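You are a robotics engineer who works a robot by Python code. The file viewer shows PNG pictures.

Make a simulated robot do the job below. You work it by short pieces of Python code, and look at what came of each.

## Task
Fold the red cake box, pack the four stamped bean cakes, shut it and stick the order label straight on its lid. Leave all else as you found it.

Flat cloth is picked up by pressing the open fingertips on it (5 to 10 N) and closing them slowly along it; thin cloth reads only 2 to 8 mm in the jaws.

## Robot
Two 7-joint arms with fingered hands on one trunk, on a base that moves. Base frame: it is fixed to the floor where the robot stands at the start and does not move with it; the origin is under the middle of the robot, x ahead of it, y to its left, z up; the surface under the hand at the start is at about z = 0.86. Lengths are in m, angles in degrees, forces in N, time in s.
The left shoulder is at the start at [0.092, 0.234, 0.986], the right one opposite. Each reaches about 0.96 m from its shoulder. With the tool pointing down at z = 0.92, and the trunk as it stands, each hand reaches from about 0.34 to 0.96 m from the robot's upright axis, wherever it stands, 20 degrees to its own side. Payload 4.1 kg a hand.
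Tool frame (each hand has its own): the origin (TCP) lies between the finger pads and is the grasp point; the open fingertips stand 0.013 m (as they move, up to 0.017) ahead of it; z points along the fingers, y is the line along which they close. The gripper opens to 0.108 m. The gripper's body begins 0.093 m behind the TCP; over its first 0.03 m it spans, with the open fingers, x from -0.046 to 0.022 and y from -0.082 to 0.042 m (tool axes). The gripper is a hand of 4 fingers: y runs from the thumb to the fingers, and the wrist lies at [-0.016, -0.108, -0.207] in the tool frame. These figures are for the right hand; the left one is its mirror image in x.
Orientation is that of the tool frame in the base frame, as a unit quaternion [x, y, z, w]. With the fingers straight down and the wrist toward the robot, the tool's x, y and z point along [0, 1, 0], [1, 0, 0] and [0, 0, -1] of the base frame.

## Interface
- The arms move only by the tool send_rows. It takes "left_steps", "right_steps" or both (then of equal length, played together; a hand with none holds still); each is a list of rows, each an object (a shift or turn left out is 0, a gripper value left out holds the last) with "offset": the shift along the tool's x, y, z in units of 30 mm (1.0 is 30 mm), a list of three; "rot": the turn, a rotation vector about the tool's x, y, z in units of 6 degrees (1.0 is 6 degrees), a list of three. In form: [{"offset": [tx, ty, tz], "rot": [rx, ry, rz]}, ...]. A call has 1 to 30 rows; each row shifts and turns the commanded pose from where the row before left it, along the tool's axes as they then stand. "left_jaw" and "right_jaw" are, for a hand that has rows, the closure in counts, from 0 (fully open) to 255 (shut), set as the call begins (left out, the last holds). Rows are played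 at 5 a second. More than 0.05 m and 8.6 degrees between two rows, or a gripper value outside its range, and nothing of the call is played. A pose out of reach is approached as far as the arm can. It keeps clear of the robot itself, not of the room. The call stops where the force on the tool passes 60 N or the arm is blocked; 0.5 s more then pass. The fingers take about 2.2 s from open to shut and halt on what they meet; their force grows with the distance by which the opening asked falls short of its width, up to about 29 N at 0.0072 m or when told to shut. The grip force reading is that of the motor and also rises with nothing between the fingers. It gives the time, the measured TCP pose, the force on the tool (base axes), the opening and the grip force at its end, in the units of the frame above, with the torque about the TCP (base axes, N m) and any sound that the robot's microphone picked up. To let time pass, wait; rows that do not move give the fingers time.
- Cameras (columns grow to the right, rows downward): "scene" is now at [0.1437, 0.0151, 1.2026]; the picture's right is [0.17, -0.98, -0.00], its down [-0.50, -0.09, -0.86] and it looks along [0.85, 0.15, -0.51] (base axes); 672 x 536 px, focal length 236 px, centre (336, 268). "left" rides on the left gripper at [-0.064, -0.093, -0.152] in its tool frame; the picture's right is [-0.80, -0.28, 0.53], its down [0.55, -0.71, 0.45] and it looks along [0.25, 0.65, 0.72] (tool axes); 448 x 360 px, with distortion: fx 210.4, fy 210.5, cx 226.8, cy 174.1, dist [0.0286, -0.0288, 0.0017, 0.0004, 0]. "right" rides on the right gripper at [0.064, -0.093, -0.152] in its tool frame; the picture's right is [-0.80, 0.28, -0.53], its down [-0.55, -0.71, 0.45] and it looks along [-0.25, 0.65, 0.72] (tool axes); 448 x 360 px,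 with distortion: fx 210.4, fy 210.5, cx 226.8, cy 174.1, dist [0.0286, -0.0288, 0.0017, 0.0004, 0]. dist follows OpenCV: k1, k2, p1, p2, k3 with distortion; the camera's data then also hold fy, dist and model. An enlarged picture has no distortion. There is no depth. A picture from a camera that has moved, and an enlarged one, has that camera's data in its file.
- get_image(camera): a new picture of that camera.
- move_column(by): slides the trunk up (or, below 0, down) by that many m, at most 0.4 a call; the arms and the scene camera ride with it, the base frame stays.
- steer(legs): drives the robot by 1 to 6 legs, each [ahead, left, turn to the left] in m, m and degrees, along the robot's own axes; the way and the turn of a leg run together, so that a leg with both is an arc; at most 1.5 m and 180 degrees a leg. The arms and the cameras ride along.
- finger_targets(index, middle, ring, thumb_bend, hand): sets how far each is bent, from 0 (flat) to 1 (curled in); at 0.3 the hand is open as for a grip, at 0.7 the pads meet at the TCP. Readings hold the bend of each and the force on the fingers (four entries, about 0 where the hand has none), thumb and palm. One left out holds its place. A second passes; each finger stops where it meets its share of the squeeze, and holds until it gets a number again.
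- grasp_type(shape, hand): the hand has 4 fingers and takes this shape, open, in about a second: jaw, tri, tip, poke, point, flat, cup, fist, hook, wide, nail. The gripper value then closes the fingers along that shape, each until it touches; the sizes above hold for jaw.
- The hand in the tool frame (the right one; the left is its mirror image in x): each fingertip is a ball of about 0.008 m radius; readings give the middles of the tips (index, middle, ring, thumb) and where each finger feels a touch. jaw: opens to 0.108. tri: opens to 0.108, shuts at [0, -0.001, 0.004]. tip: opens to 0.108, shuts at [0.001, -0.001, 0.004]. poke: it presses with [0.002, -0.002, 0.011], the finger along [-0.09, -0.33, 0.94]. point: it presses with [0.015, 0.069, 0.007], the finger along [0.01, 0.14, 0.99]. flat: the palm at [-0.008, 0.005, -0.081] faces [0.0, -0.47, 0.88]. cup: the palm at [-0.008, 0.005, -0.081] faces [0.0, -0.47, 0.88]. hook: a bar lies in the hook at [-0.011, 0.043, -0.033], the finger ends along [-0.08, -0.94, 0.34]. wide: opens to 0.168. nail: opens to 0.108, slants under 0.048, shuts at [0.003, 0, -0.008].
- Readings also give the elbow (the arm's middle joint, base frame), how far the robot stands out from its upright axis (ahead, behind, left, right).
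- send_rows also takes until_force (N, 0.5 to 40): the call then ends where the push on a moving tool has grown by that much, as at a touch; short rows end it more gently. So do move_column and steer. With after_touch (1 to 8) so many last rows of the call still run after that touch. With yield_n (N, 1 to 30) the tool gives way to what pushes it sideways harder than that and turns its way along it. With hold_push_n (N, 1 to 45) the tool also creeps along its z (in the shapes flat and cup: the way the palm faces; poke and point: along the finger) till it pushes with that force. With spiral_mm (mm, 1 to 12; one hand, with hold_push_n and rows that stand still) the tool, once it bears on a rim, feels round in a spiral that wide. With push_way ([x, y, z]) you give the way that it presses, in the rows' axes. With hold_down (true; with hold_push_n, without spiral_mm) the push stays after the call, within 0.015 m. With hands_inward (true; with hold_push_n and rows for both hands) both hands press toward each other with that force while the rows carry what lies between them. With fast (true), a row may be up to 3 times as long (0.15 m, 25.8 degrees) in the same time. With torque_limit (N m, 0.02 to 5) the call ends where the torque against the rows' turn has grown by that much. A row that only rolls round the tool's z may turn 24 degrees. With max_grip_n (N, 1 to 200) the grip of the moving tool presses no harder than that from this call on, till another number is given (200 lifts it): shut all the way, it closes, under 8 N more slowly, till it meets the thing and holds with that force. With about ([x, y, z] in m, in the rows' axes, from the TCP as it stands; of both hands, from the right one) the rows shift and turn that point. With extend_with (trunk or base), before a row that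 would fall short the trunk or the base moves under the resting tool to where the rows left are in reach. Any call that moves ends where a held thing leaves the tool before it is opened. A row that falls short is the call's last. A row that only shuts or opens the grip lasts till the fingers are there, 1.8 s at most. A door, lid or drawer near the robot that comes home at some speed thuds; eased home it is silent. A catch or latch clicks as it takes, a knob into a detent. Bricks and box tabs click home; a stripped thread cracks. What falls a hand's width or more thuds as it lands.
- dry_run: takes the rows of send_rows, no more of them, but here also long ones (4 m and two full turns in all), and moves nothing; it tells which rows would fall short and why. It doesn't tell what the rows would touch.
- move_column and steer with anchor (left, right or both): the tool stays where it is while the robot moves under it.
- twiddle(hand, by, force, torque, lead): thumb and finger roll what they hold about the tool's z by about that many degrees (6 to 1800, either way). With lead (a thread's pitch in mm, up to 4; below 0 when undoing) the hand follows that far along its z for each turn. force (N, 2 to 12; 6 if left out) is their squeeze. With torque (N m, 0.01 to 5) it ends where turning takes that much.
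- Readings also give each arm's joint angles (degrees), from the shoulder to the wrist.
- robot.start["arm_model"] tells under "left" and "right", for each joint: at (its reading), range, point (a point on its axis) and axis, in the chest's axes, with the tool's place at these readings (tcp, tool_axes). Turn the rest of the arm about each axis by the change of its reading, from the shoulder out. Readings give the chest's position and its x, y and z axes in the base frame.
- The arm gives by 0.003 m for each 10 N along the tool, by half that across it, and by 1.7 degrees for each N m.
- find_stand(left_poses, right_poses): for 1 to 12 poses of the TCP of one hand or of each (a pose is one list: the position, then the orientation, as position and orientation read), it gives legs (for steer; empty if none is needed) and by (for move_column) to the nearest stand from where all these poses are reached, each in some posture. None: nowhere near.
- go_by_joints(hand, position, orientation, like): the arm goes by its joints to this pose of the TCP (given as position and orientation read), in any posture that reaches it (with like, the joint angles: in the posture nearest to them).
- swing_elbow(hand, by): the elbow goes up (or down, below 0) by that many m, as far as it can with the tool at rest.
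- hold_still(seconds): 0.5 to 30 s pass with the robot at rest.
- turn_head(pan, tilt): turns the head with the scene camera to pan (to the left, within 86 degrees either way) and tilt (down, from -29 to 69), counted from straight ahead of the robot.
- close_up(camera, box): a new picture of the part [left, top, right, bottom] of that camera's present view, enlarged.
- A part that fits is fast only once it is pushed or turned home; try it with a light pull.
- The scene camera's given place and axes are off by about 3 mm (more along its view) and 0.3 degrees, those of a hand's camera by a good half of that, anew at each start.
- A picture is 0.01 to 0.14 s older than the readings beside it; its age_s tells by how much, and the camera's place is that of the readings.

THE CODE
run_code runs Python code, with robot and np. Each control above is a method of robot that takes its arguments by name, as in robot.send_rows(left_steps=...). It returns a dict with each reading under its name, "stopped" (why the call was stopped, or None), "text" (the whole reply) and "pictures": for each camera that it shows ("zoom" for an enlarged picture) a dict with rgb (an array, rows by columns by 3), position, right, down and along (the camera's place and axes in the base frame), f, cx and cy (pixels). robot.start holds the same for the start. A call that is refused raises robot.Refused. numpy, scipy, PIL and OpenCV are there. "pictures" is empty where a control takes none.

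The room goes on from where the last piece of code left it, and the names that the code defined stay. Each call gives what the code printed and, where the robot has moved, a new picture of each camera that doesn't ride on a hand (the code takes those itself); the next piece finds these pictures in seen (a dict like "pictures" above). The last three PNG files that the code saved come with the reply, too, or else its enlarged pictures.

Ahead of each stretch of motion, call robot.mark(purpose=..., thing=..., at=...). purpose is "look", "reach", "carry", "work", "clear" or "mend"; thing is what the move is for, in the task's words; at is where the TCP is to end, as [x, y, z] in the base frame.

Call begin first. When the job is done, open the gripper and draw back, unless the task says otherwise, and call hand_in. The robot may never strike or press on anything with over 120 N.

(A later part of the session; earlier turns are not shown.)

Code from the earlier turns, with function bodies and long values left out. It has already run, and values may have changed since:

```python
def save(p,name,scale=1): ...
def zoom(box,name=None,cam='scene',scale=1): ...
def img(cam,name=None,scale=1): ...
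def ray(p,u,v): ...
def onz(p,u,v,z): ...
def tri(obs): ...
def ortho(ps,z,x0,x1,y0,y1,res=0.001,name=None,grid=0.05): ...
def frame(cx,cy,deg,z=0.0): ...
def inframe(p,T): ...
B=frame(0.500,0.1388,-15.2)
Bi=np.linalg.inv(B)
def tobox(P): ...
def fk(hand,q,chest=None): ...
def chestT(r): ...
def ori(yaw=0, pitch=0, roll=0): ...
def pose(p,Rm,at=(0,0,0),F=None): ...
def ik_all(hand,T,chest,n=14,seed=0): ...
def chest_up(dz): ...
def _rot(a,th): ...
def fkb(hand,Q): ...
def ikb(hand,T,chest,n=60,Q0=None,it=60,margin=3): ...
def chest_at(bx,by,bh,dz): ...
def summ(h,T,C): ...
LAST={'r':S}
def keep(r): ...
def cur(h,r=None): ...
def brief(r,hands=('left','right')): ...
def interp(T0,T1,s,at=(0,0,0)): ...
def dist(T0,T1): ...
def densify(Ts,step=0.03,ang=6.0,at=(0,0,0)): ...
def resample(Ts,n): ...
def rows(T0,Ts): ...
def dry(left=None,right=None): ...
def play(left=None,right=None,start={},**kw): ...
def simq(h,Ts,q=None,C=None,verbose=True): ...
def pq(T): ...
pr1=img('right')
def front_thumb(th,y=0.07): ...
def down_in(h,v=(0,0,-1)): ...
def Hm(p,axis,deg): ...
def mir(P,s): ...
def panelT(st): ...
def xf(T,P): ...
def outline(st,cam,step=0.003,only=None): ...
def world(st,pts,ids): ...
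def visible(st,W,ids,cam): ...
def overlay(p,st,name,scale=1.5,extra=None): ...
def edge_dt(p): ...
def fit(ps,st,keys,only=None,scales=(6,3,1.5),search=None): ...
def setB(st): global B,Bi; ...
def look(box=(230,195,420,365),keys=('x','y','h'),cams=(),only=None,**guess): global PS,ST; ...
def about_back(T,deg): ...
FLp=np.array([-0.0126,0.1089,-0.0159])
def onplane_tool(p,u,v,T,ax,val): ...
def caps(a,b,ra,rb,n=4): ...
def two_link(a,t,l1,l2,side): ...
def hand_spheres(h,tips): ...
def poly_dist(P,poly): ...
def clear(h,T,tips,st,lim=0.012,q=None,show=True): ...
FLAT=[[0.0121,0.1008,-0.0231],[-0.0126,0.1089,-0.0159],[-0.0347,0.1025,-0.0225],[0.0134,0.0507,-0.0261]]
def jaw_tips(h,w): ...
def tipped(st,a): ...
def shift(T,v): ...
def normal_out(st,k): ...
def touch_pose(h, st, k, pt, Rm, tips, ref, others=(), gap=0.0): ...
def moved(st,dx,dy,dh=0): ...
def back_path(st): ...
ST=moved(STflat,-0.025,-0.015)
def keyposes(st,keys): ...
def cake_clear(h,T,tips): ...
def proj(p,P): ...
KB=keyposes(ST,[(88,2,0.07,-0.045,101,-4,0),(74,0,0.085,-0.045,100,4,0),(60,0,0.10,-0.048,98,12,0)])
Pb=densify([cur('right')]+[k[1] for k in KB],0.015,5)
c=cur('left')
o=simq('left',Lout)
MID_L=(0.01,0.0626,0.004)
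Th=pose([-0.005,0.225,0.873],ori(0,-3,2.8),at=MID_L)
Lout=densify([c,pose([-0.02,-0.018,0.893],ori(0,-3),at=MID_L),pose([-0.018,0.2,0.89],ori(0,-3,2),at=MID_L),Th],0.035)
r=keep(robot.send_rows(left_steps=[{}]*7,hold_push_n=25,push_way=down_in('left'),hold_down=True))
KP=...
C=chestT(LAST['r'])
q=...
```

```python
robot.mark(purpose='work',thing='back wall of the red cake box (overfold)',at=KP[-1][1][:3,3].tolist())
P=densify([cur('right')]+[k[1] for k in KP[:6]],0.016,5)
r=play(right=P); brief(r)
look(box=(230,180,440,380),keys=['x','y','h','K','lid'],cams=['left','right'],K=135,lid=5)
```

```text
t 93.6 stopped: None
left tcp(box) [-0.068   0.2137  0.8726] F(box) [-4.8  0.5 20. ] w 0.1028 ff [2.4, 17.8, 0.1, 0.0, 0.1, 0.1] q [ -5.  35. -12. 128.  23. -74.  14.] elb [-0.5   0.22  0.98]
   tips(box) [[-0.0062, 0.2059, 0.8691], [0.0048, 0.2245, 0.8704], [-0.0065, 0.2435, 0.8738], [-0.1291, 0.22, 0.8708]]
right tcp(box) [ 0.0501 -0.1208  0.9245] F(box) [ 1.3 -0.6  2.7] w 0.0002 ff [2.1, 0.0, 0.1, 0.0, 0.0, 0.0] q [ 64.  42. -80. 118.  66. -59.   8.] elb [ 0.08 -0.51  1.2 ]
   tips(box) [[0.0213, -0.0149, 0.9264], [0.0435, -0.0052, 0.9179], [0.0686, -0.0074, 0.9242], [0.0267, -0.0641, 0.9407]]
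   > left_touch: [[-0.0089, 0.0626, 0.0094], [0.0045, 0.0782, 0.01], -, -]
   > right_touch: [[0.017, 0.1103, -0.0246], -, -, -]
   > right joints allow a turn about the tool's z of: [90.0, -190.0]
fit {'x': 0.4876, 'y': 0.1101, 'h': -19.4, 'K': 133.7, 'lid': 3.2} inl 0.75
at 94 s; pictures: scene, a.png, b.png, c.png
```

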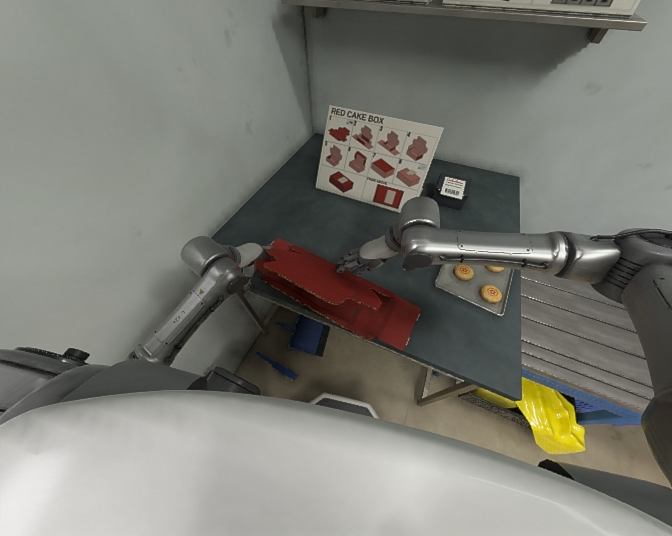

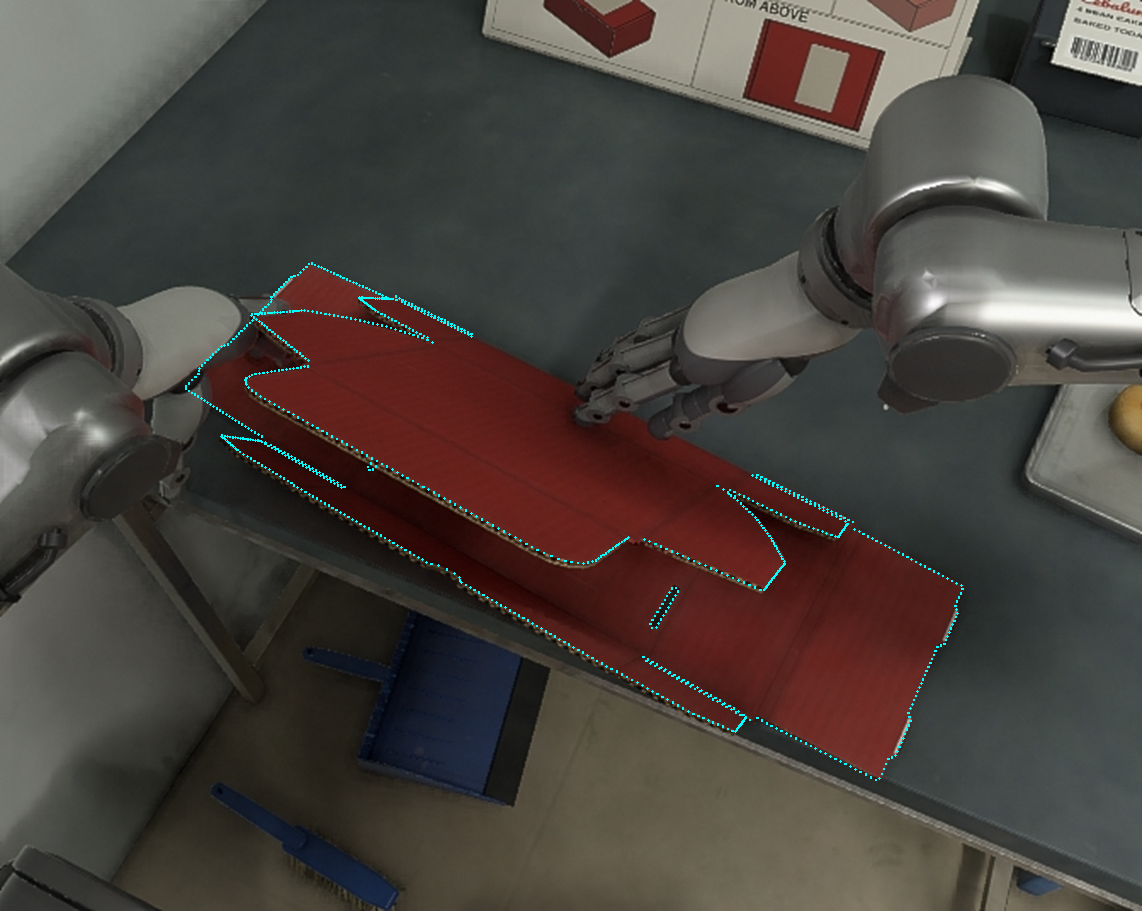

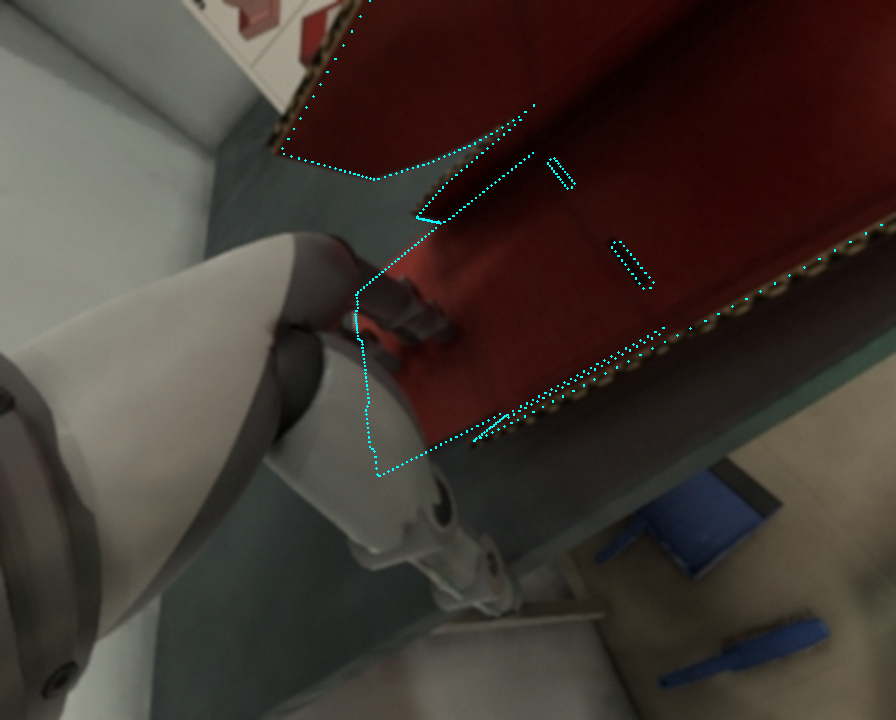

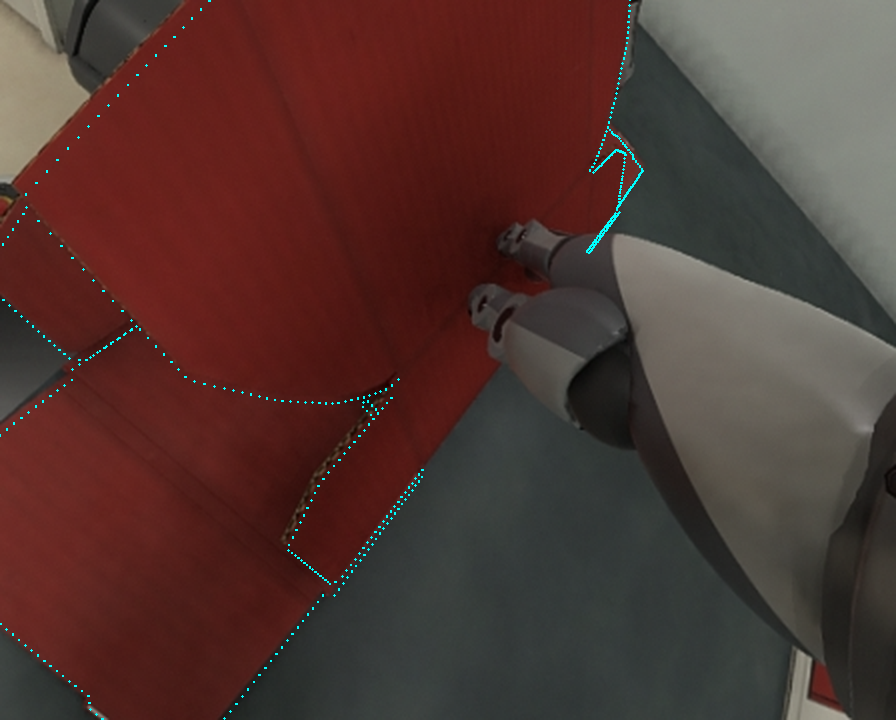

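```python
KP=keyposes(ST,[(145,3,0.072,-0.015,100,-15,0),(156,2,0.062,-0.02,98,-15,0),(167,-4,0.058,-0.025,97,-15,0)])
P5=densify([P[-1]]+[k[1] for k in KP],0.006,3)
r=play(right=P5+[P5[-1]]*2,start={'right':P[-1]},until_force=9); brief(r)
look(box=(230,180,440,380),keys=['x','y','h','K','lid'],cams=['left','right'],K=162,lid=-2)
```

```text
t 95.2 stopped: stopped in row 5 (right hand): the force on the tool changed by as much as was asked; the commanded pose now lies on the row's line, as far along as the tool got
left tcp(box) [-0.0752  0.2093  0.872 ] F(box) [ 7.4  0.2 23.6] w 0.102 ff [1.9, 22.2, 0.1, 0.1, 0.0, 0.0] q [ -5.  35. -12. 128.  23. -73.  14.] elb [-0.52  0.19  0.98]
   tips(box) [[-0.0141, 0.2053, 0.8682], [-0.0096, 0.2232, 0.8707], [-0.0153, 0.2422, 0.8739], [-0.1365, 0.2123, 0.8694]]
right tcp(box) [ 0.0526 -0.115   0.9127] F(box) [1.6 1.7 4.9] w 0.1034 ff [4.5, 0.0, 0.1, 0.1, 0.0, 0.0] q [ 61.  41. -80. 119.  61. -58.  13.] elb [ 0.1  -0.51  1.19]
   tips(box) [[0.0239, -0.0106, 0.9181], [0.0476, 0.0009, 0.9092], [0.0727, -0.0019, 0.9152], [0.0301, -0.0584, 0.9305]]
   > left_touch: [[-0.0107, 0.0608, 0.0097], [0.0046, 0.068, 0.0116], -, -]
   > right_touch: [[0.0176, 0.1101, -0.0247], -, -, -]
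   > right joints allow a turn about the tool's z of: [140.0, -190.0]
   > stopped in row 5 (right hand): the force on the tool changed by as much as was asked; the commanded pose now lies on the row's line, as far along as the tool got
fit {'x': 0.4871, 'y': 0.1098, 'h': -19.4, 'K': 136.8, 'lid': 37.1} inl 0.47
at 95 s; pictures: scene, a.png, b.png, c.png
```

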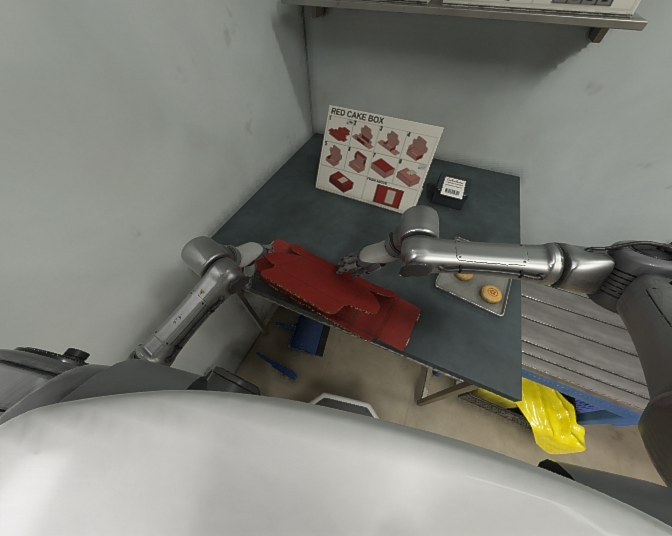

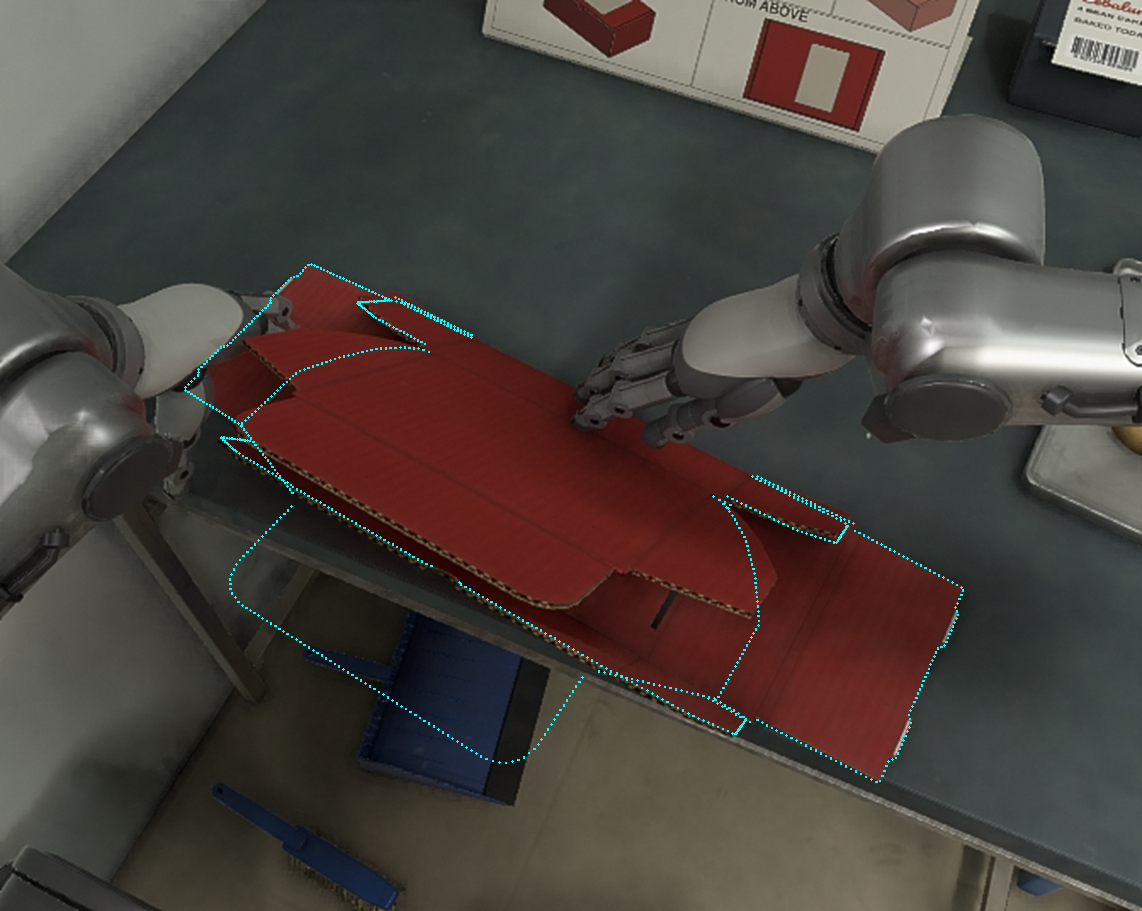

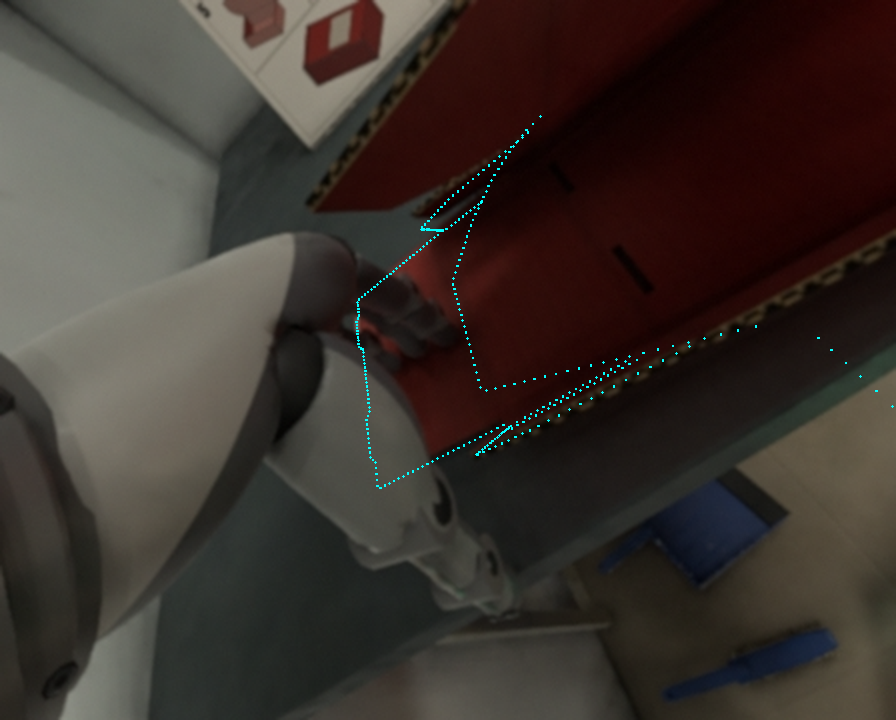

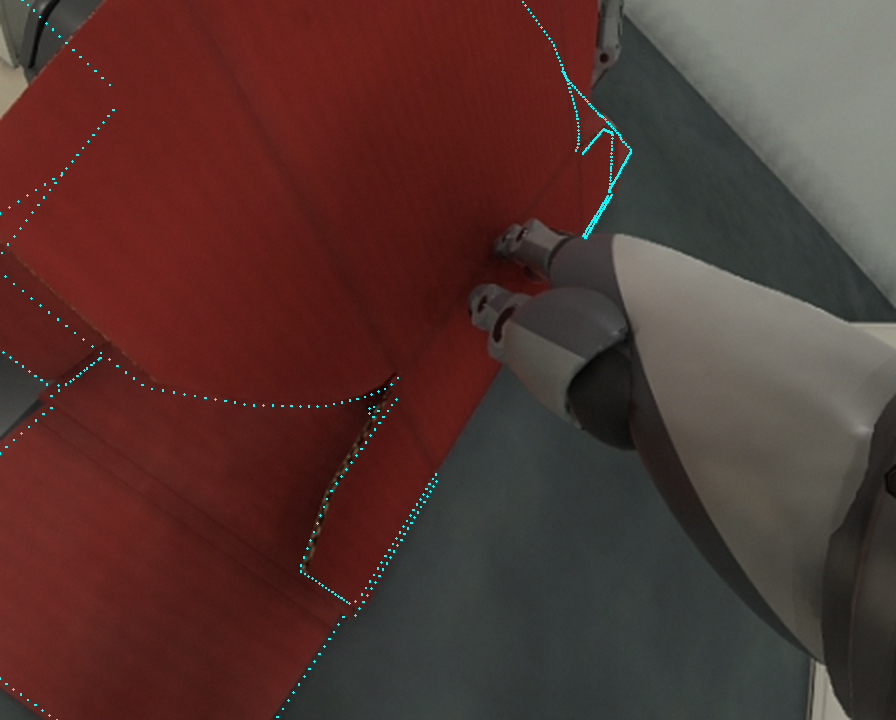

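```python
ST.update(K=136.,lid=4.)
r=keep(robot.hold_still(seconds=6)); brief(r)
KB=keyposes(ST,[(122,3,0.085,-0.025,101,-12,0),(105,2,0.095,-0.04,102,-6,0),(88,1,0.098,-0.06,100,1,0),(74,0,0.098,-0.075,98,6,0),(60,0,0.098,-0.09,96,10,0)])
Pb=densify([cur('right')]+[k[1] for k in KB],0.018,5)
robot.mark(purpose='clear',thing='back wall of the red cake box',at=Pb[-1][:3,3].tolist())
r=play(right=Pb); brief(r)
look(box=(230,150,440,360),keys=['x','y','h','K','lid','F'],cams=['left'],K=66,lid=1)
```

```text
t 101.3 stopped: None
left tcp(box) [-0.0771  0.2102  0.8735] F(box) [ 1.6 -0.6 26. ] w 0.1011 ff [6.0, 19.0, 0.0, 0.0, 0.0, 0.0] q [ -5.  35. -12. 128.  24. -74.  14.] elb [-0.52  0.19  0.98]
   tips(box) [[-0.0219, 0.2064, 0.8688], [-0.018, 0.2249, 0.8708], [-0.0173, 0.2432, 0.875], [-0.1385, 0.2131, 0.8712]]
right tcp(box) [ 0.053  -0.1158  0.9115] F(box) [ 1.4 -0.8  1.7] w 0.1034 ff [2.9, 0.0, 0.1, 0.0, 0.1, 0.1] q [ 62.  41. -80. 118.  61. -59.  13.] elb [ 0.1  -0.51  1.19]
   tips(box) [[0.024, -0.0115, 0.916], [0.0477, 0.0, 0.9071], [0.0729, -0.0027, 0.9132], [0.0304, -0.0591, 0.9288]]
   > left_mean force: [3.69, -1.59, 25.69]
   > left_touch: [[-0.0117, 0.0597, 0.0111], [0.0048, 0.0629, 0.0116], -, -]
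   > right_mean force: [1.28, -1.09, 2.43]
   > right_touch: [[0.0171, 0.1091, -0.0244], -, -, -]
t 104.8 stopped: None
left tcp(box) [-0.0783  0.2086  0.8742] F(box) [-1.2 -0.6 26.5] w 0.1028 ff [15.5, 10.6, 0.0, 0.0, 0.0, 0.1] q [ -5.  35. -12. 128.  24. -74.  14.] elb [-0.52  0.19  0.98]
   tips(box) [[-0.0247, 0.2044, 0.8677], [-0.0171, 0.223, 0.8706], [-0.0184, 0.2416, 0.8753], [-0.1396, 0.2116, 0.8722]]
right tcp(box) [ 0.1734 -0.1839  0.8894] F(box) [-0.3  0.2  0. ] w 0.0 ff [0.0, 0.0, 0.0, 0.1, 0.0, 0.0] q [ 51.  55. -70. 106.  87. -34. -27.] elb [ 0.07 -0.62  1.18]
   tips(box) [[0.1498, -0.0858, 0.9336], [0.1736, -0.0743, 0.9276], [0.1988, -0.0799, 0.9311], [0.1541, -0.1367, 0.9272]]
   > left_touch: [[-0.0115, 0.0592, 0.011], [0.0053, 0.0643, 0.0123], -, -]
   > right joints allow a turn about the tool's z of: [150.0, -170.0]
fit {'x': 0.4827, 'y': 0.1113, 'h': -19.5, 'K': 74.0, 'lid': 1.1, 'F': 57.4} inl 0.77
at 105 s; pictures: scene, a.png, b.png
```

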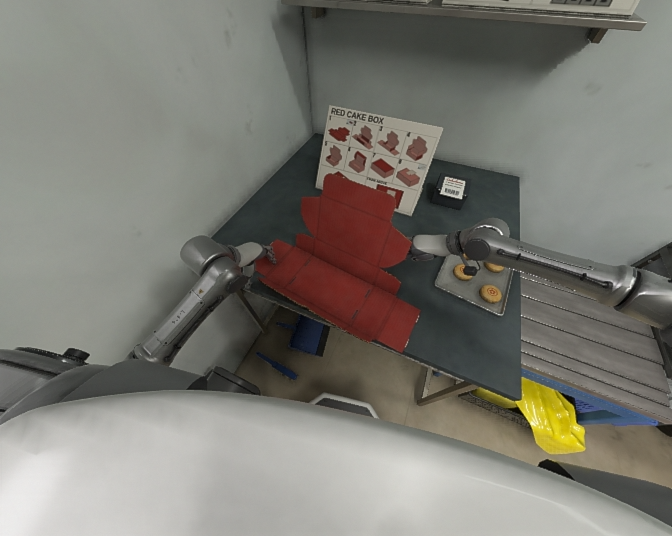

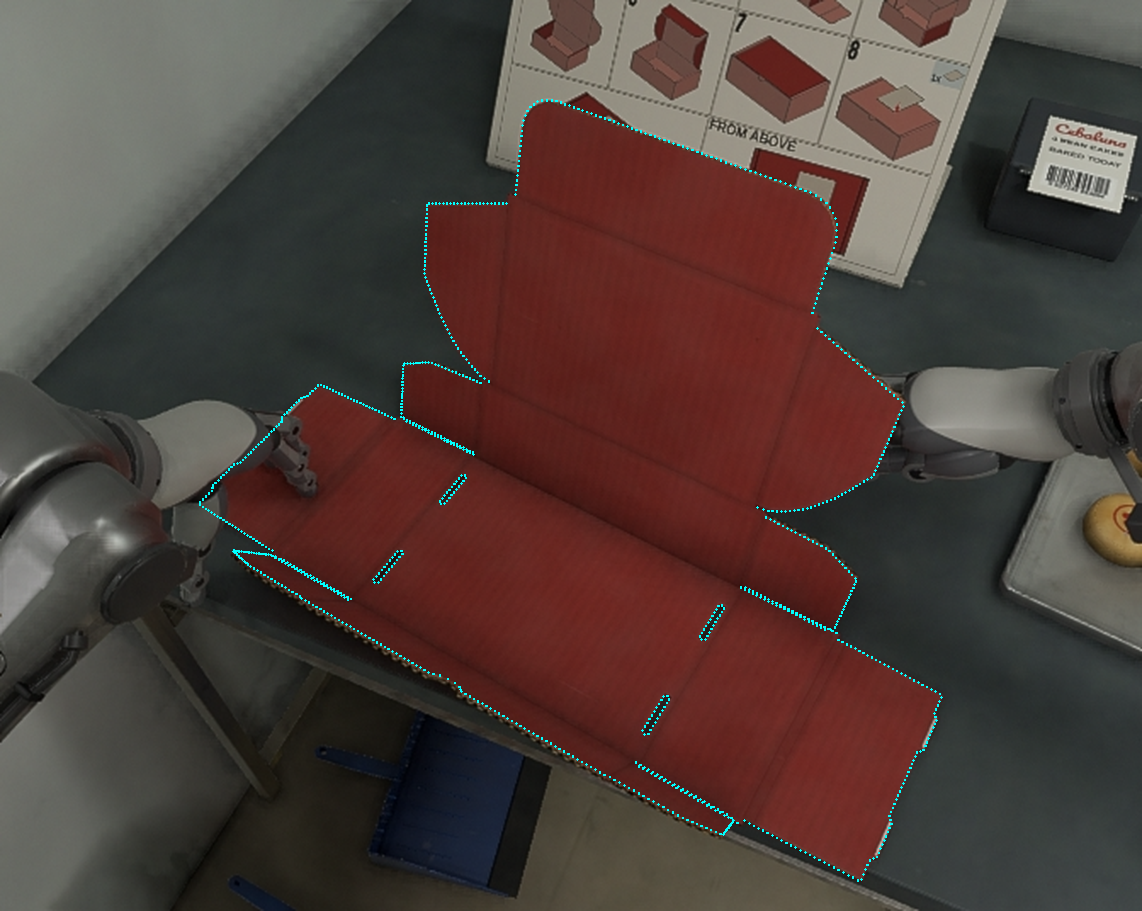

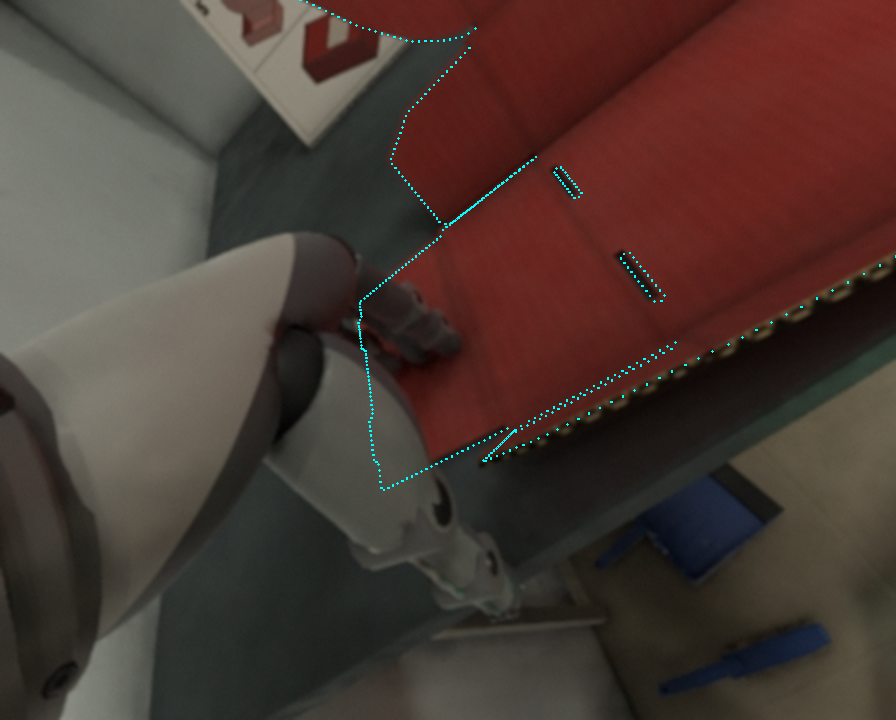

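```python
def chest_base(x,y,h,z=1.299):
    C=frame(x,y,h); C[2,3]=z; return C
C2=chest_base(-0.14,0.03,-12)
def front_keys(st):
    out=[]
    for F_,r_,y,yaw,pit in [(56,0.056,0.08,38,14),(72,0.058,0.08,42,8),(88,0.06,0.08,46,0),(104,0.061,0.08,50,-6),(120,0.061,0.08,54,-12),(137,0.061,0.08,56,-16)]:
        s={**st,'F':F_}
        T,info=touch_pose('right',s,'F',(-0.077-r_,y),ori(yaw,pit),FLAT,1,others=('eFR','eFL'))
        out.append((F_,T,info,s))
    return out
KF=front_keys(ST)
Tout=pose([0.15,-0.225,0.945],ori(92,5),at=FLp)
way=[cur('right'),Tout,pose([-0.02,-0.225,0.965],ori(72,5),at=FLp),pose([-0.135,-0.12,0.955],ori(50,10),at=FLp),shift(KF[0][1],(-0.022,-0.03,0.0)),KF[0][1]]
path=densify(way,0.04,7)
q=LAST['r']['right_joint angles']
for T in path:
    Q,el=ikb('right',T,C2,Q0=[q]); q=Q[0] if len(Q) else q
    print(tobox(xf(T,FLAT[1])).round(3),Q.round(),clear('right',T,FLAT,ST,0.008),cake_clear('right',T,FLAT) if 0 else '')
for K,T,info,s in KF:
    Q,el=ikb('right',T,C2,Q0=[q]); q=Q[0] if len(Q) else q
    print(K,info,tobox(xf(T,FLAT[1])).round(3),Q.round(),clear('right',T,FLAT,s,0.006))
print(ikb('left',cur('left'),C2,Q0=[LAST['r']['left_joint angles']]))
print(ikb('right',cur('right'),C2,Q0=[LAST['r']['right_joint angles']]))
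zoom([180,300,420,460],'a.png',scale=1.5)
```

```text
[ 0.172 -0.115  0.928] [[ 66.  26. -65.  53. 113. -56. -65.]] [] 
[ 0.165 -0.151  0.934] [[ 65.  33. -67.  64. 112. -54. -60.]] [] 
[ 0.157 -0.188  0.939] [[ 64.  39. -68.  71. 112. -52. -57.]] [] 
[ 0.15  -0.225  0.945] [[ 63.  45. -68.  78. 111. -51. -55.]] [] 
[ 0.122 -0.224  0.948] [[ 62.  50. -72.  90. 106. -43. -44.]] [] 
[ 0.094 -0.224  0.952] [[ 63.  55. -77. 101.  97. -36. -30.]] [] 
[ 0.065 -0.223  0.955] [[ 63.  58. -82. 110.  84. -31. -14.]] [] 
[ 0.037 -0.224  0.958] [[ 60.  61. -83. 118.  67. -30.   3.]] [] 
[ 0.009 -0.224  0.962] [[ 55.  62. -80. 125.  53. -33.  17.]] [] 
[-0.02  -0.225  0.965] [[ 49.  62. -78. 131.  42. -38.  27.]] [] 
[-0.042 -0.203  0.963] [[ 43.  57. -75. 134.  30. -47.  37.]] [] 
[-0.065 -0.181  0.961] [[ 38.  51. -75. 137.  19. -55.  44.]] [] 
[-0.088 -0.16   0.959] [[ 34.  44. -76. 138.  10. -64.  49.]] [] 
[-0.111 -0.14   0.957] [[ 31.  36. -79. 138.   1. -73.  53.]] [] 
[-0.135 -0.12   0.955] [[ 28.  29. -82. 137.  -7. -81.  56.]] [] 
[-0.136 -0.091  0.945] [[ 27.  23. -83. 132. -10. -82.  58.]] [] 
[-0.138 -0.063  0.936] [[ 27.  18. -84. 126. -13. -82.  59.]] [] 
[-0.14  -0.035  0.926] [[ 27.  13. -85. 120. -16. -83.  61.]] [(7, 'F', 'ring tip')] 
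[-0.142 -0.006  0.916] [[ 26.   8. -86. 114. -18. -82.  64.]] [(7, 'F', 'ring tip')] 
[-0.144  0.022  0.906] [[ 26.   3. -87. 107. -20. -81.  66.]] [] 
[-0.146  0.05   0.897] [[ 26.  -2. -87.  99. -22. -80.  69.]] [] 
[-0.124  0.08   0.897] [[ 29.  -5. -85.  93. -20. -77.  69.]] [(2, 'F', 'ring tip'), (4, 'F', 'ring')] 
56 (9, ('F', 'ring tip')) [-0.124  0.08   0.897] [[ 29.  -5. -85.  93. -20. -77.  69.]] [(0, 'F', 'ring tip'), (3, 'F', 'ring')]
72 (11, ('F', 'ring tip')) [-0.114  0.08   0.909] [[ 32.  -5. -80.  98.  -9. -81.  61.]] [(0, 'F', 'ring tip'), (4, 'F', 'ring')]
88 (12, ('F', 'ring tip')) [-0.101  0.08   0.92 ] [[ 36.  -5. -73. 101.   5. -87.  52.]] [(0, 'F', 'ring tip'), (4, 'F', 'ring')]
104 (11, ('F', 'ring tip')) [-0.082  0.08   0.925] [[ 41.  -5. -68. 100.  15. -91.  46.]] [(0, 'F', 'ring tip'), (6, 'F', 'ring')]
120 (9, ('F', 'ring tip')) [-0.063  0.08   0.923] [[ 46.  -5. -63.  96.  25. -93.  39.]] [(0, 'F', 'ring tip')]
137 (3, ('F', 'ring tip')) [-0.041  0.08   0.911] [[ 49.  -6. -60.  90.  31. -92.  35.]] [(0, 'F', 'ring tip'), (3, 'F', 'middle tip')]
(array([[  1.7562,  36.8843,  -5.6528, 113.8066,  26.2881, -72.3442,  15.6359]]), array([[0.065 , 0.4633, 0.9925]]))
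(array([[ 69.0235,  15.9761, -60.8408,  37.1171, 113.2095, -60.1285, -73.0481]]), array([[ 0.2501, -0.2952,  1.187 ]]))
at 105 s; pictures: a.png
```

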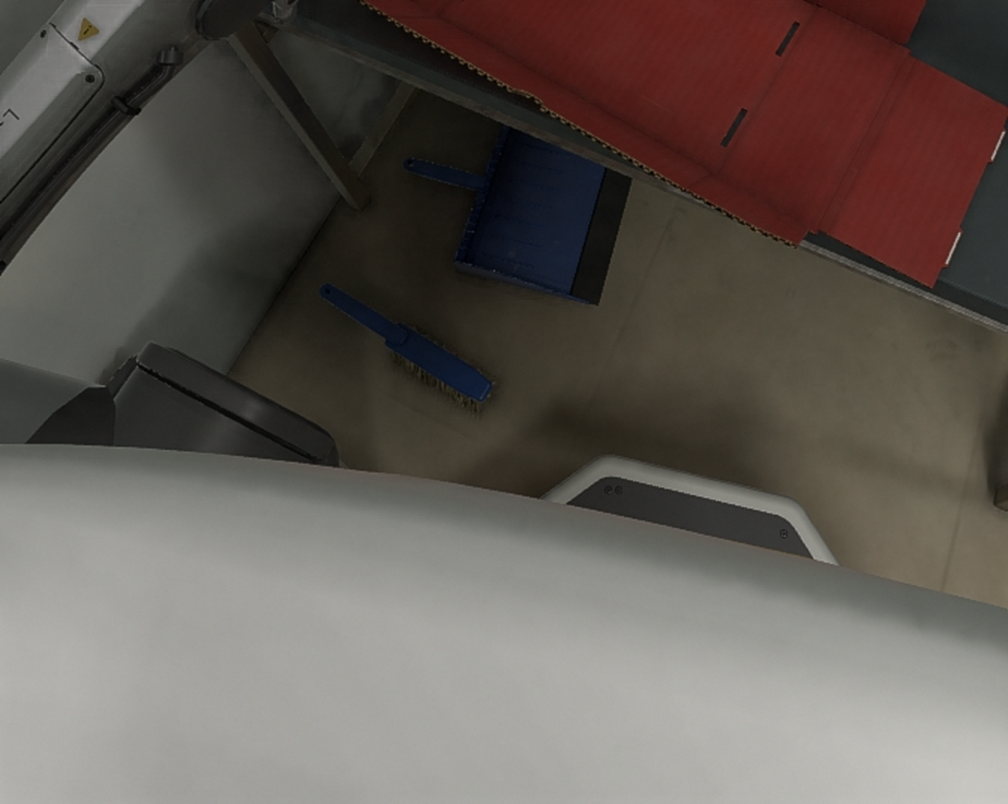

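```python
zf=zoom([180,300,420,460])
for n,uv,z in [('bin top a',(150,343),0.52),('bin top b',(333,440),0.52),('brush',(490,400),0.02),('base corner',(610,457),0.3),('base corner',(795,497),0.3),('base corner z.2',(610,457),0.2)]:
    print(n,onz(zf,uv[0]/1.5,uv[1]/1.5,z).round(3))
for n,uv,z in [('bin foot',(180,310),0),('bin foot2',(70,272),0),('bin top',(175,247),0.5),('bin top',(0,170),0.5),('base',(100,320),0.3),('base',(168,445),0.3),('base',(130,555),0.3),('base',(0,298),0.3)]:
    print(n,onz(pr1,uv[0]/2,uv[1]/2,z).round(3))
print(tri([(zf,610/1.5,457/1.5),(pr1,50,160)]),tri([(zf,610/1.5,457/1.5),(pr1,84,222)]))
```

```text
bin top a [0.235 0.521 0.52 ]
bin top b [0.194 0.322 0.52 ]
brush [0.321 0.288 0.02 ]
base corner [0.256 0.093 0.3  ]
base corner [ 0.26  -0.107  0.3  ]
base corner z.2 [0.267 0.1   0.2  ]
bin foot [0.172 0.414 0.   ]
bin foot2 [-0.056  0.44   0.   ]
bin top [0.22  0.307 0.5  ]
bin top [0.003 0.343 0.5  ]
base [0.118 0.242 0.3  ]
base [0.271 0.057 0.3  ]
base [ 0.269 -0.106  0.3  ]
base [-0.016  0.241  0.3  ]
(array([0.2223, 0.0835, 0.7121]), [np.float64(0.02185275445791769), np.float64(0.02185275445791769)]) (array([0.2637, 0.0857, 0.1962]), [np.float64(0.014566407083641061), np.float64(0.014566407083641047)])
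at 105 s; pictures: 167_zoom.png
```

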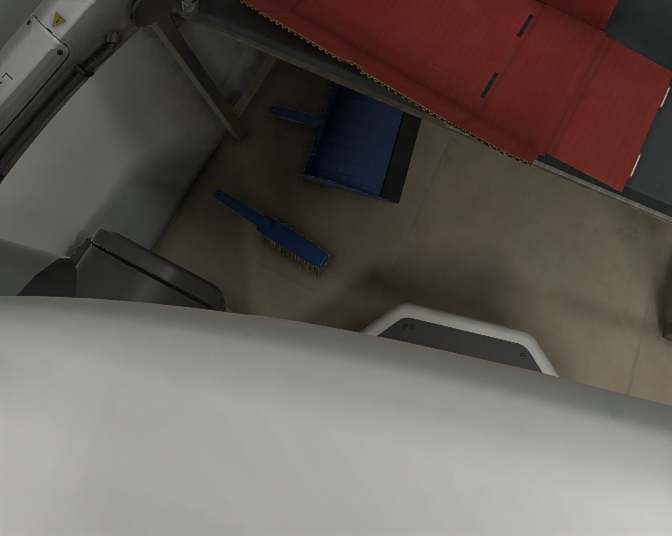

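```python
Tp=pose([0.025,-0.09,0.869],ori(90,-10),at=FLp)
way=[cur('right'),pose([0.16,-0.215,0.93],ori(92,3),at=FLp),pose([0.10,-0.225,0.92],ori(90,-3),at=FLp),pose([0.035,-0.205,0.91],ori(90,-8),at=FLp),shift(Tp,(0,0,0.018))]
path=densify(way,0.035,7)
print([clear('right',T,FLAT,ST,0.008) for T in path])
robot.mark(purpose='reach',thing='red cake box floor',at=path[-1][:3,3].tolist())
r=play(right=path); brief(r,['right'])
r=keep(robot.send_rows(left_steps=[{}]*5,hold_push_n=10,push_way=down_in('left'))); brief(r,['left'])
r=keep(robot.steer(legs=[[-0.15,0,-12]],anchor='both')); brief(r); print(r['robot x, y, heading'],r['stands out'])
r=keep(robot.turn_head(pan=3,tilt=52))
```

```text
[[], [], [], [], [], [], [], [], [], [], [], [], []]
t 108.1 stopped: None
right tcp(box) [ 0.0123 -0.2     0.8914] F(box) [ 0.2 -0.7 -0.4] w 0.0 ff [0.0, 0.0, 0.0, 0.0, 0.0, 0.0] q [ 44.  50. -75. 133.  44. -62.  22.] elb [ 0.05 -0.61  1.13]
   tips(box) [[-0.0004, -0.0911, 0.9017], [0.0244, -0.0846, 0.8932], [0.0489, -0.0913, 0.899], [-0.0017, -0.1416, 0.9118]]
   > left_touch: [[-0.0124, 0.0602, 0.0111], [0.005, 0.0643, 0.0124], -, -]
   > right joints allow a turn about the tool's z of: [70.0, -230.0]
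t 109.6 stopped: None
left tcp(box) [-0.0742  0.2106  0.8762] F(box) [ 3.  -0.2 11.3] w 0.1027 ff [2.6, 8.6, 0.1, 0.0, 0.0, 0.1] q [ -4.  36. -12. 129.  25. -77.  14.] elb [-0.5   0.19  0.98]
   tips(box) [[-0.022, 0.2066, 0.8687], [-0.0134, 0.2256, 0.8705], [-0.0143, 0.2434, 0.8757], [-0.1356, 0.2136, 0.8758]]
   > left_mean force: [0.44, -1.25, 14.41]
   > left_touch: [[-0.0111, 0.0562, 0.0121], [0.0058, 0.0653, 0.0136], -, -]
   > right_mean force: [-0.05, -0.01, -0.24]
   > left joints allow a turn about the tool's z of: [240.0, -110.0]
t 113.2 stopped: None
left tcp(box) [-0.0747  0.2093  0.8754] F(box) [-2.9 -0.7 11.5] w 0.1032 ff [0.0, 11.1, 0.0, 0.0, 0.0, 0.0] q [  2.  39.  -5. 113.  29. -73.  15.] elb [-0.51  0.19  1.  ]
   tips(box) [[-0.0131, 0.2048, 0.8688], [-0.016, 0.2243, 0.8702], [-0.0149, 0.2424, 0.8751], [-0.1361, 0.2122, 0.875]]
right tcp(box) [ 0.0136 -0.1997  0.8914] F(box) [-0.8  0.   0.5] w 0.0 ff [0.0, 0.0, 0.0, 0.0, 0.0, 0.1] q [ 62.  31. -74.  98.  70. -57.  -6.] elb [-0.09 -0.59  1.16]
   tips(box) [[0.0008, -0.0907, 0.9008], [0.0257, -0.0843, 0.8922], [0.0501, -0.0909, 0.8981], [-0.0004, -0.1411, 0.9113]]
   > left_touch: [-, [0.0057, 0.0624, 0.0124], -, -]
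[-0.1479, 0.0113, -12.2] [0.644, 0.289, 0.56, 0.407]
at 114 s; pictures: scene
```

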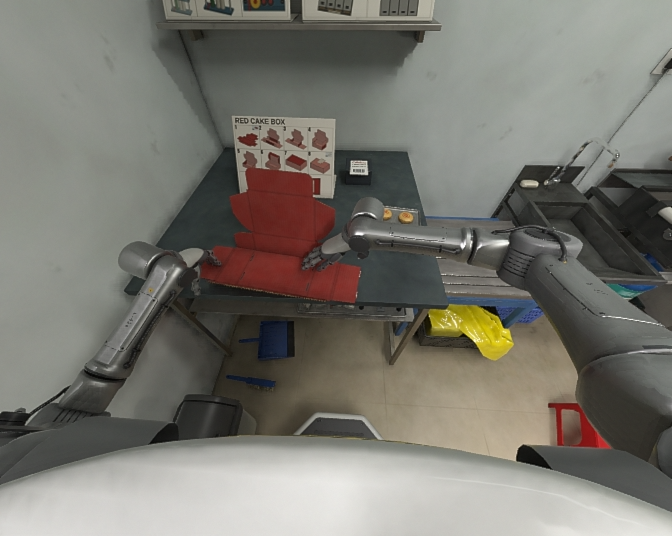

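```python
def autobox(st,m=14,only=None):
    p=img('scene'); pts,ids=outline(st,np.array(p['position']),0.02,only=only); uv=proj(p,world(st,pts,ids)); lo=uv.min(0)-m; hi=uv.max(0)+m
    c=(lo+hi)/2; w=max(hi[0]-lo[0],(hi[1]-lo[1])*672/536,112); h=w*536/672
    return [int(c[0]-w/2),int(c[1]-h/2),int(c[0]+w/2),int(c[1]+h/2)]
def look(keys=('x','y','h'),cams=(),only=None,box=None,**guess):
    global ST,PS
    st={**ST,**guess}
    PS=[zoom(box or autobox(st))]+[img(c) for c in cams]
    ST=fit(PS,st,list(keys),only=only) if keys else st
    for p,n,s in zip(PS,'abc',(1.7,2,2)): overlay(p,ST,n+'.png',s)
    setB(ST)
look(keys=['x','y','h','K','lid','F'])
TB=frame(0.347,-0.042,-11.9)
ortho([inframe(p,TB) for p in [img('scene'),zoom([270,220,470,380]),zoom([120,220,320,380])]],0.859,-0.08,0.25,-0.45,0.72,0.001,'b.png')
```

```text
fit {'x': 0.4823, 'y': 0.1116, 'h': -19.6, 'K': 72.8, 'lid': 2.7, 'F': 57.8} inl 0.81
at 114 s; pictures: a.png, b.png
```

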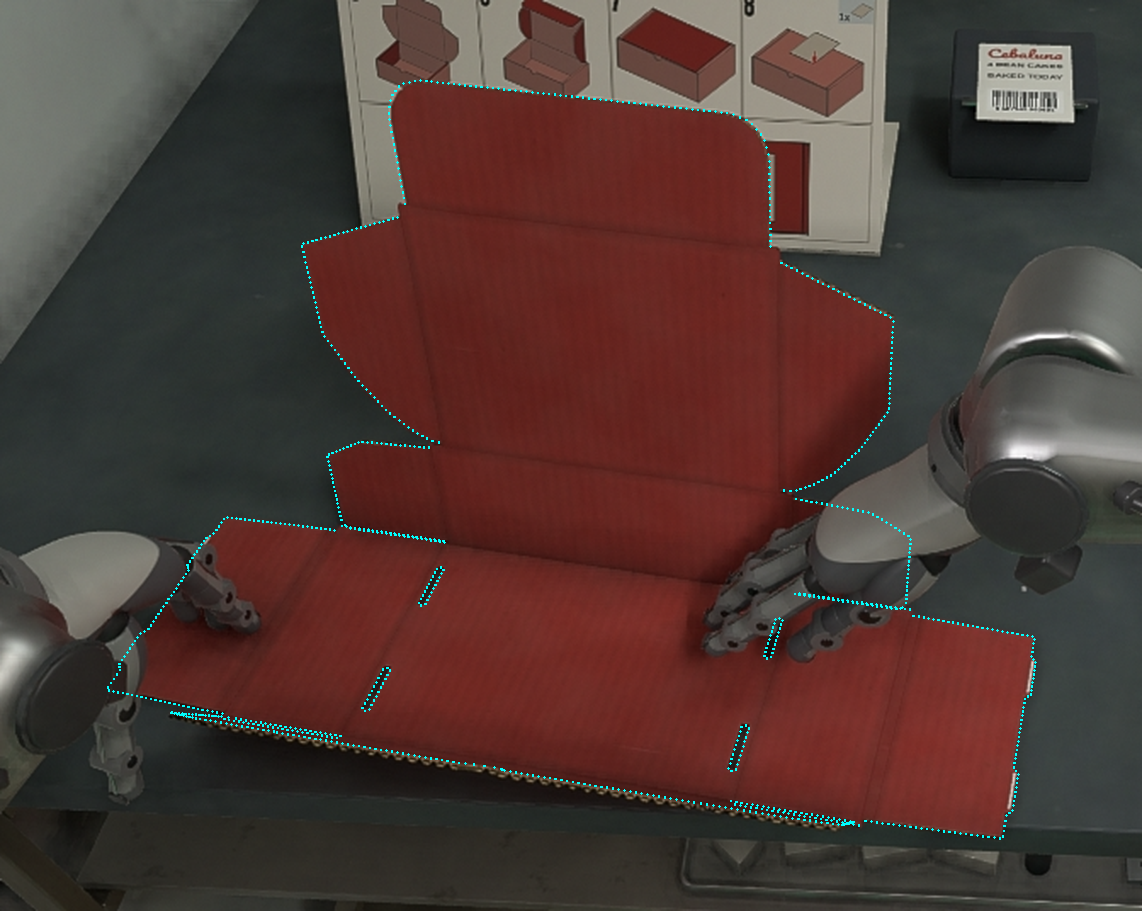

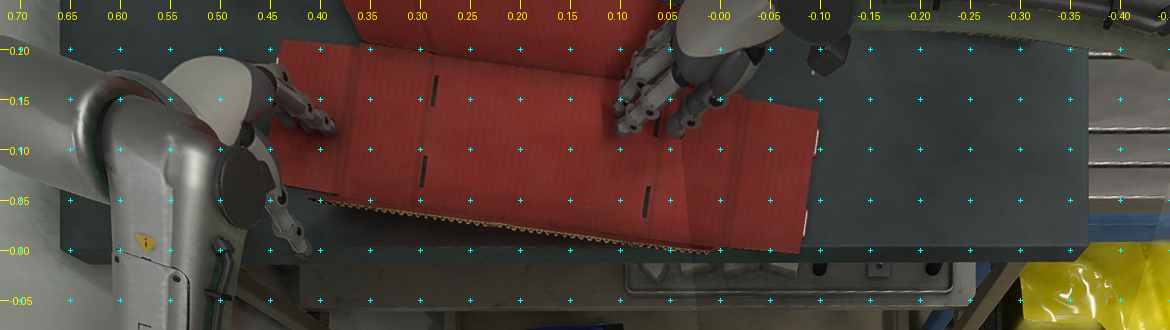

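```python
Tp=pose([0.025,-0.088,0.870],ori(90,-10),at=FLp)
Bt=TB@frame(0.045,0.0,0)
robot.mark(purpose='carry',thing='red cake box (slide it to the table edge)',at=(Bt@Bi@Tp)[:3,3].tolist())
r=play(right=densify([cur('right'),Tp],0.008))
r=keep(robot.send_rows(right_steps=[{}]*4,hold_push_n=8,push_way=down_in('right'))); brief(r)
cl,cr=cur('left'),cur('right')
ss=(1-np.cos(np.linspace(0,np.pi,17)[1:]))/2
Ds=[interp(B,Bt,s)@Bi for s in ss]
dry(left=[D@cl for D in Ds],right=[D@cr for D in Ds])
r=play(left=[D@cl for D in Ds],right=[D@cr for D in Ds],hold_push_n=8,push_way=[0,0.11,0.99]); brief(r)
look(keys=['x','y','h','K','lid','F'],cams=['right'],x=Bt[0,3],y=Bt[1,3],h=-11.9)
print('in table frame',np.linalg.inv(TB)@B[:,3])
```

```text
t 117.5 stopped: None
left tcp(box) [-0.0737  0.21    0.8773] F(box) [-0.3 -0.1 -0.6] w 0.1039 ff [0.1, 1.1, 0.0, 0.0, 0.0, 0.0] q [  2.  39.  -4. 113.  29. -73.  15.] elb [-0.51  0.19  1.  ]
   tips(box) [[-0.0121, 0.2056, 0.8708], [-0.0129, 0.2247, 0.8721], [-0.014, 0.2432, 0.8771], [-0.1351, 0.2128, 0.8768]]
right tcp(box) [ 0.0134 -0.2001  0.8649] F(box) [ 0.3 -1.1  2.1] w 0.0 ff [0.1, 3.1, 0.0, 0.0, 0.1, 0.0] q [ 60.  30. -75.  96.  68. -55.  -7.] elb [-0.1  -0.59  1.15]
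   tips(box) [[0.0004, -0.0913, 0.8757], [0.0245, -0.0814, 0.8687], [0.0497, -0.0914, 0.873], [-0.0008, -0.1418, 0.8856]]
   > left_mean force: [-0.31, 0.15, 0.97]
   > left_touch: [-, [0.0052, 0.065, 0.0135], -, -]
   > right_mean force: [-0.1, -0.45, 1.84]
   > right_touch: [-, [-0.0117, 0.1171, -0.0183], -, -]
   > right joints allow a turn about the tool's z of: [120.0, -100.0]
every row is in reach
left fingertips at the last pose, as now bent (base frame): [[0.421, 0.153, 0.871], [0.424, 0.172, 0.872], [0.427, 0.19, 0.876], [0.302, 0.185, 0.876]]
right fingertips at the last pose, as now bent (base frame): [[0.371, -0.14, 0.874], [0.397, -0.135, 0.867], [0.419, -0.15, 0.872], [0.36, -0.19, 0.885]]
t 121.2 stopped: None
left tcp(box) [-0.1307  0.0179  0.8735] F(box) [ 1.1  7.3 10.7] w 0.1039 ff [0.3, 16.3, 0.1, 0.0, 0.1, 0.0] q [ -3.  21. -24. 130.  -5. -88.  33.] elb [-0.54  0.07  0.94]
   tips(box) [[-0.069, 0.0226, 0.8686], [-0.0714, 0.0425, 0.8708], [-0.0765, 0.0594, 0.8751], [-0.1918, 0.0117, 0.8714]]
right tcp(box) [ 0.008  -0.3789  0.8649] F(box) [ 0.5 -1.3  6.9] w 0.0 ff [0.0, 7.0, 0.0, 0.0, 0.0, 0.0] q [ 53.  53. -72. 108.  81. -52. -30.] elb [-0.15 -0.74  1.18]
   tips(box) [[-0.0188, -0.2728, 0.8769], [0.0033, -0.2624, 0.8682], [0.0301, -0.2666, 0.8746], [-0.0135, -0.3231, 0.8862]]
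   > left_touch: [-, [0.0078, 0.0656, 0.0119], -, -]
   > right_touch: [-, [-0.0109, 0.1155, -0.0154], -, -]
   > left joints allow a turn about the tool's z of: [300.0, -80.0]
   > right joints allow a turn about the tool's z of: [130.0, -170.0]
fit {'x': 0.4035, 'y': -0.0274, 'h': -12.5, 'K': 66.2, 'lid': 1.7, 'F': 57.1} inl 0.71
in table frame [0.0523 0.0259 0.     1.    ]
at 121 s; pictures: scene, a.png, b.png
```

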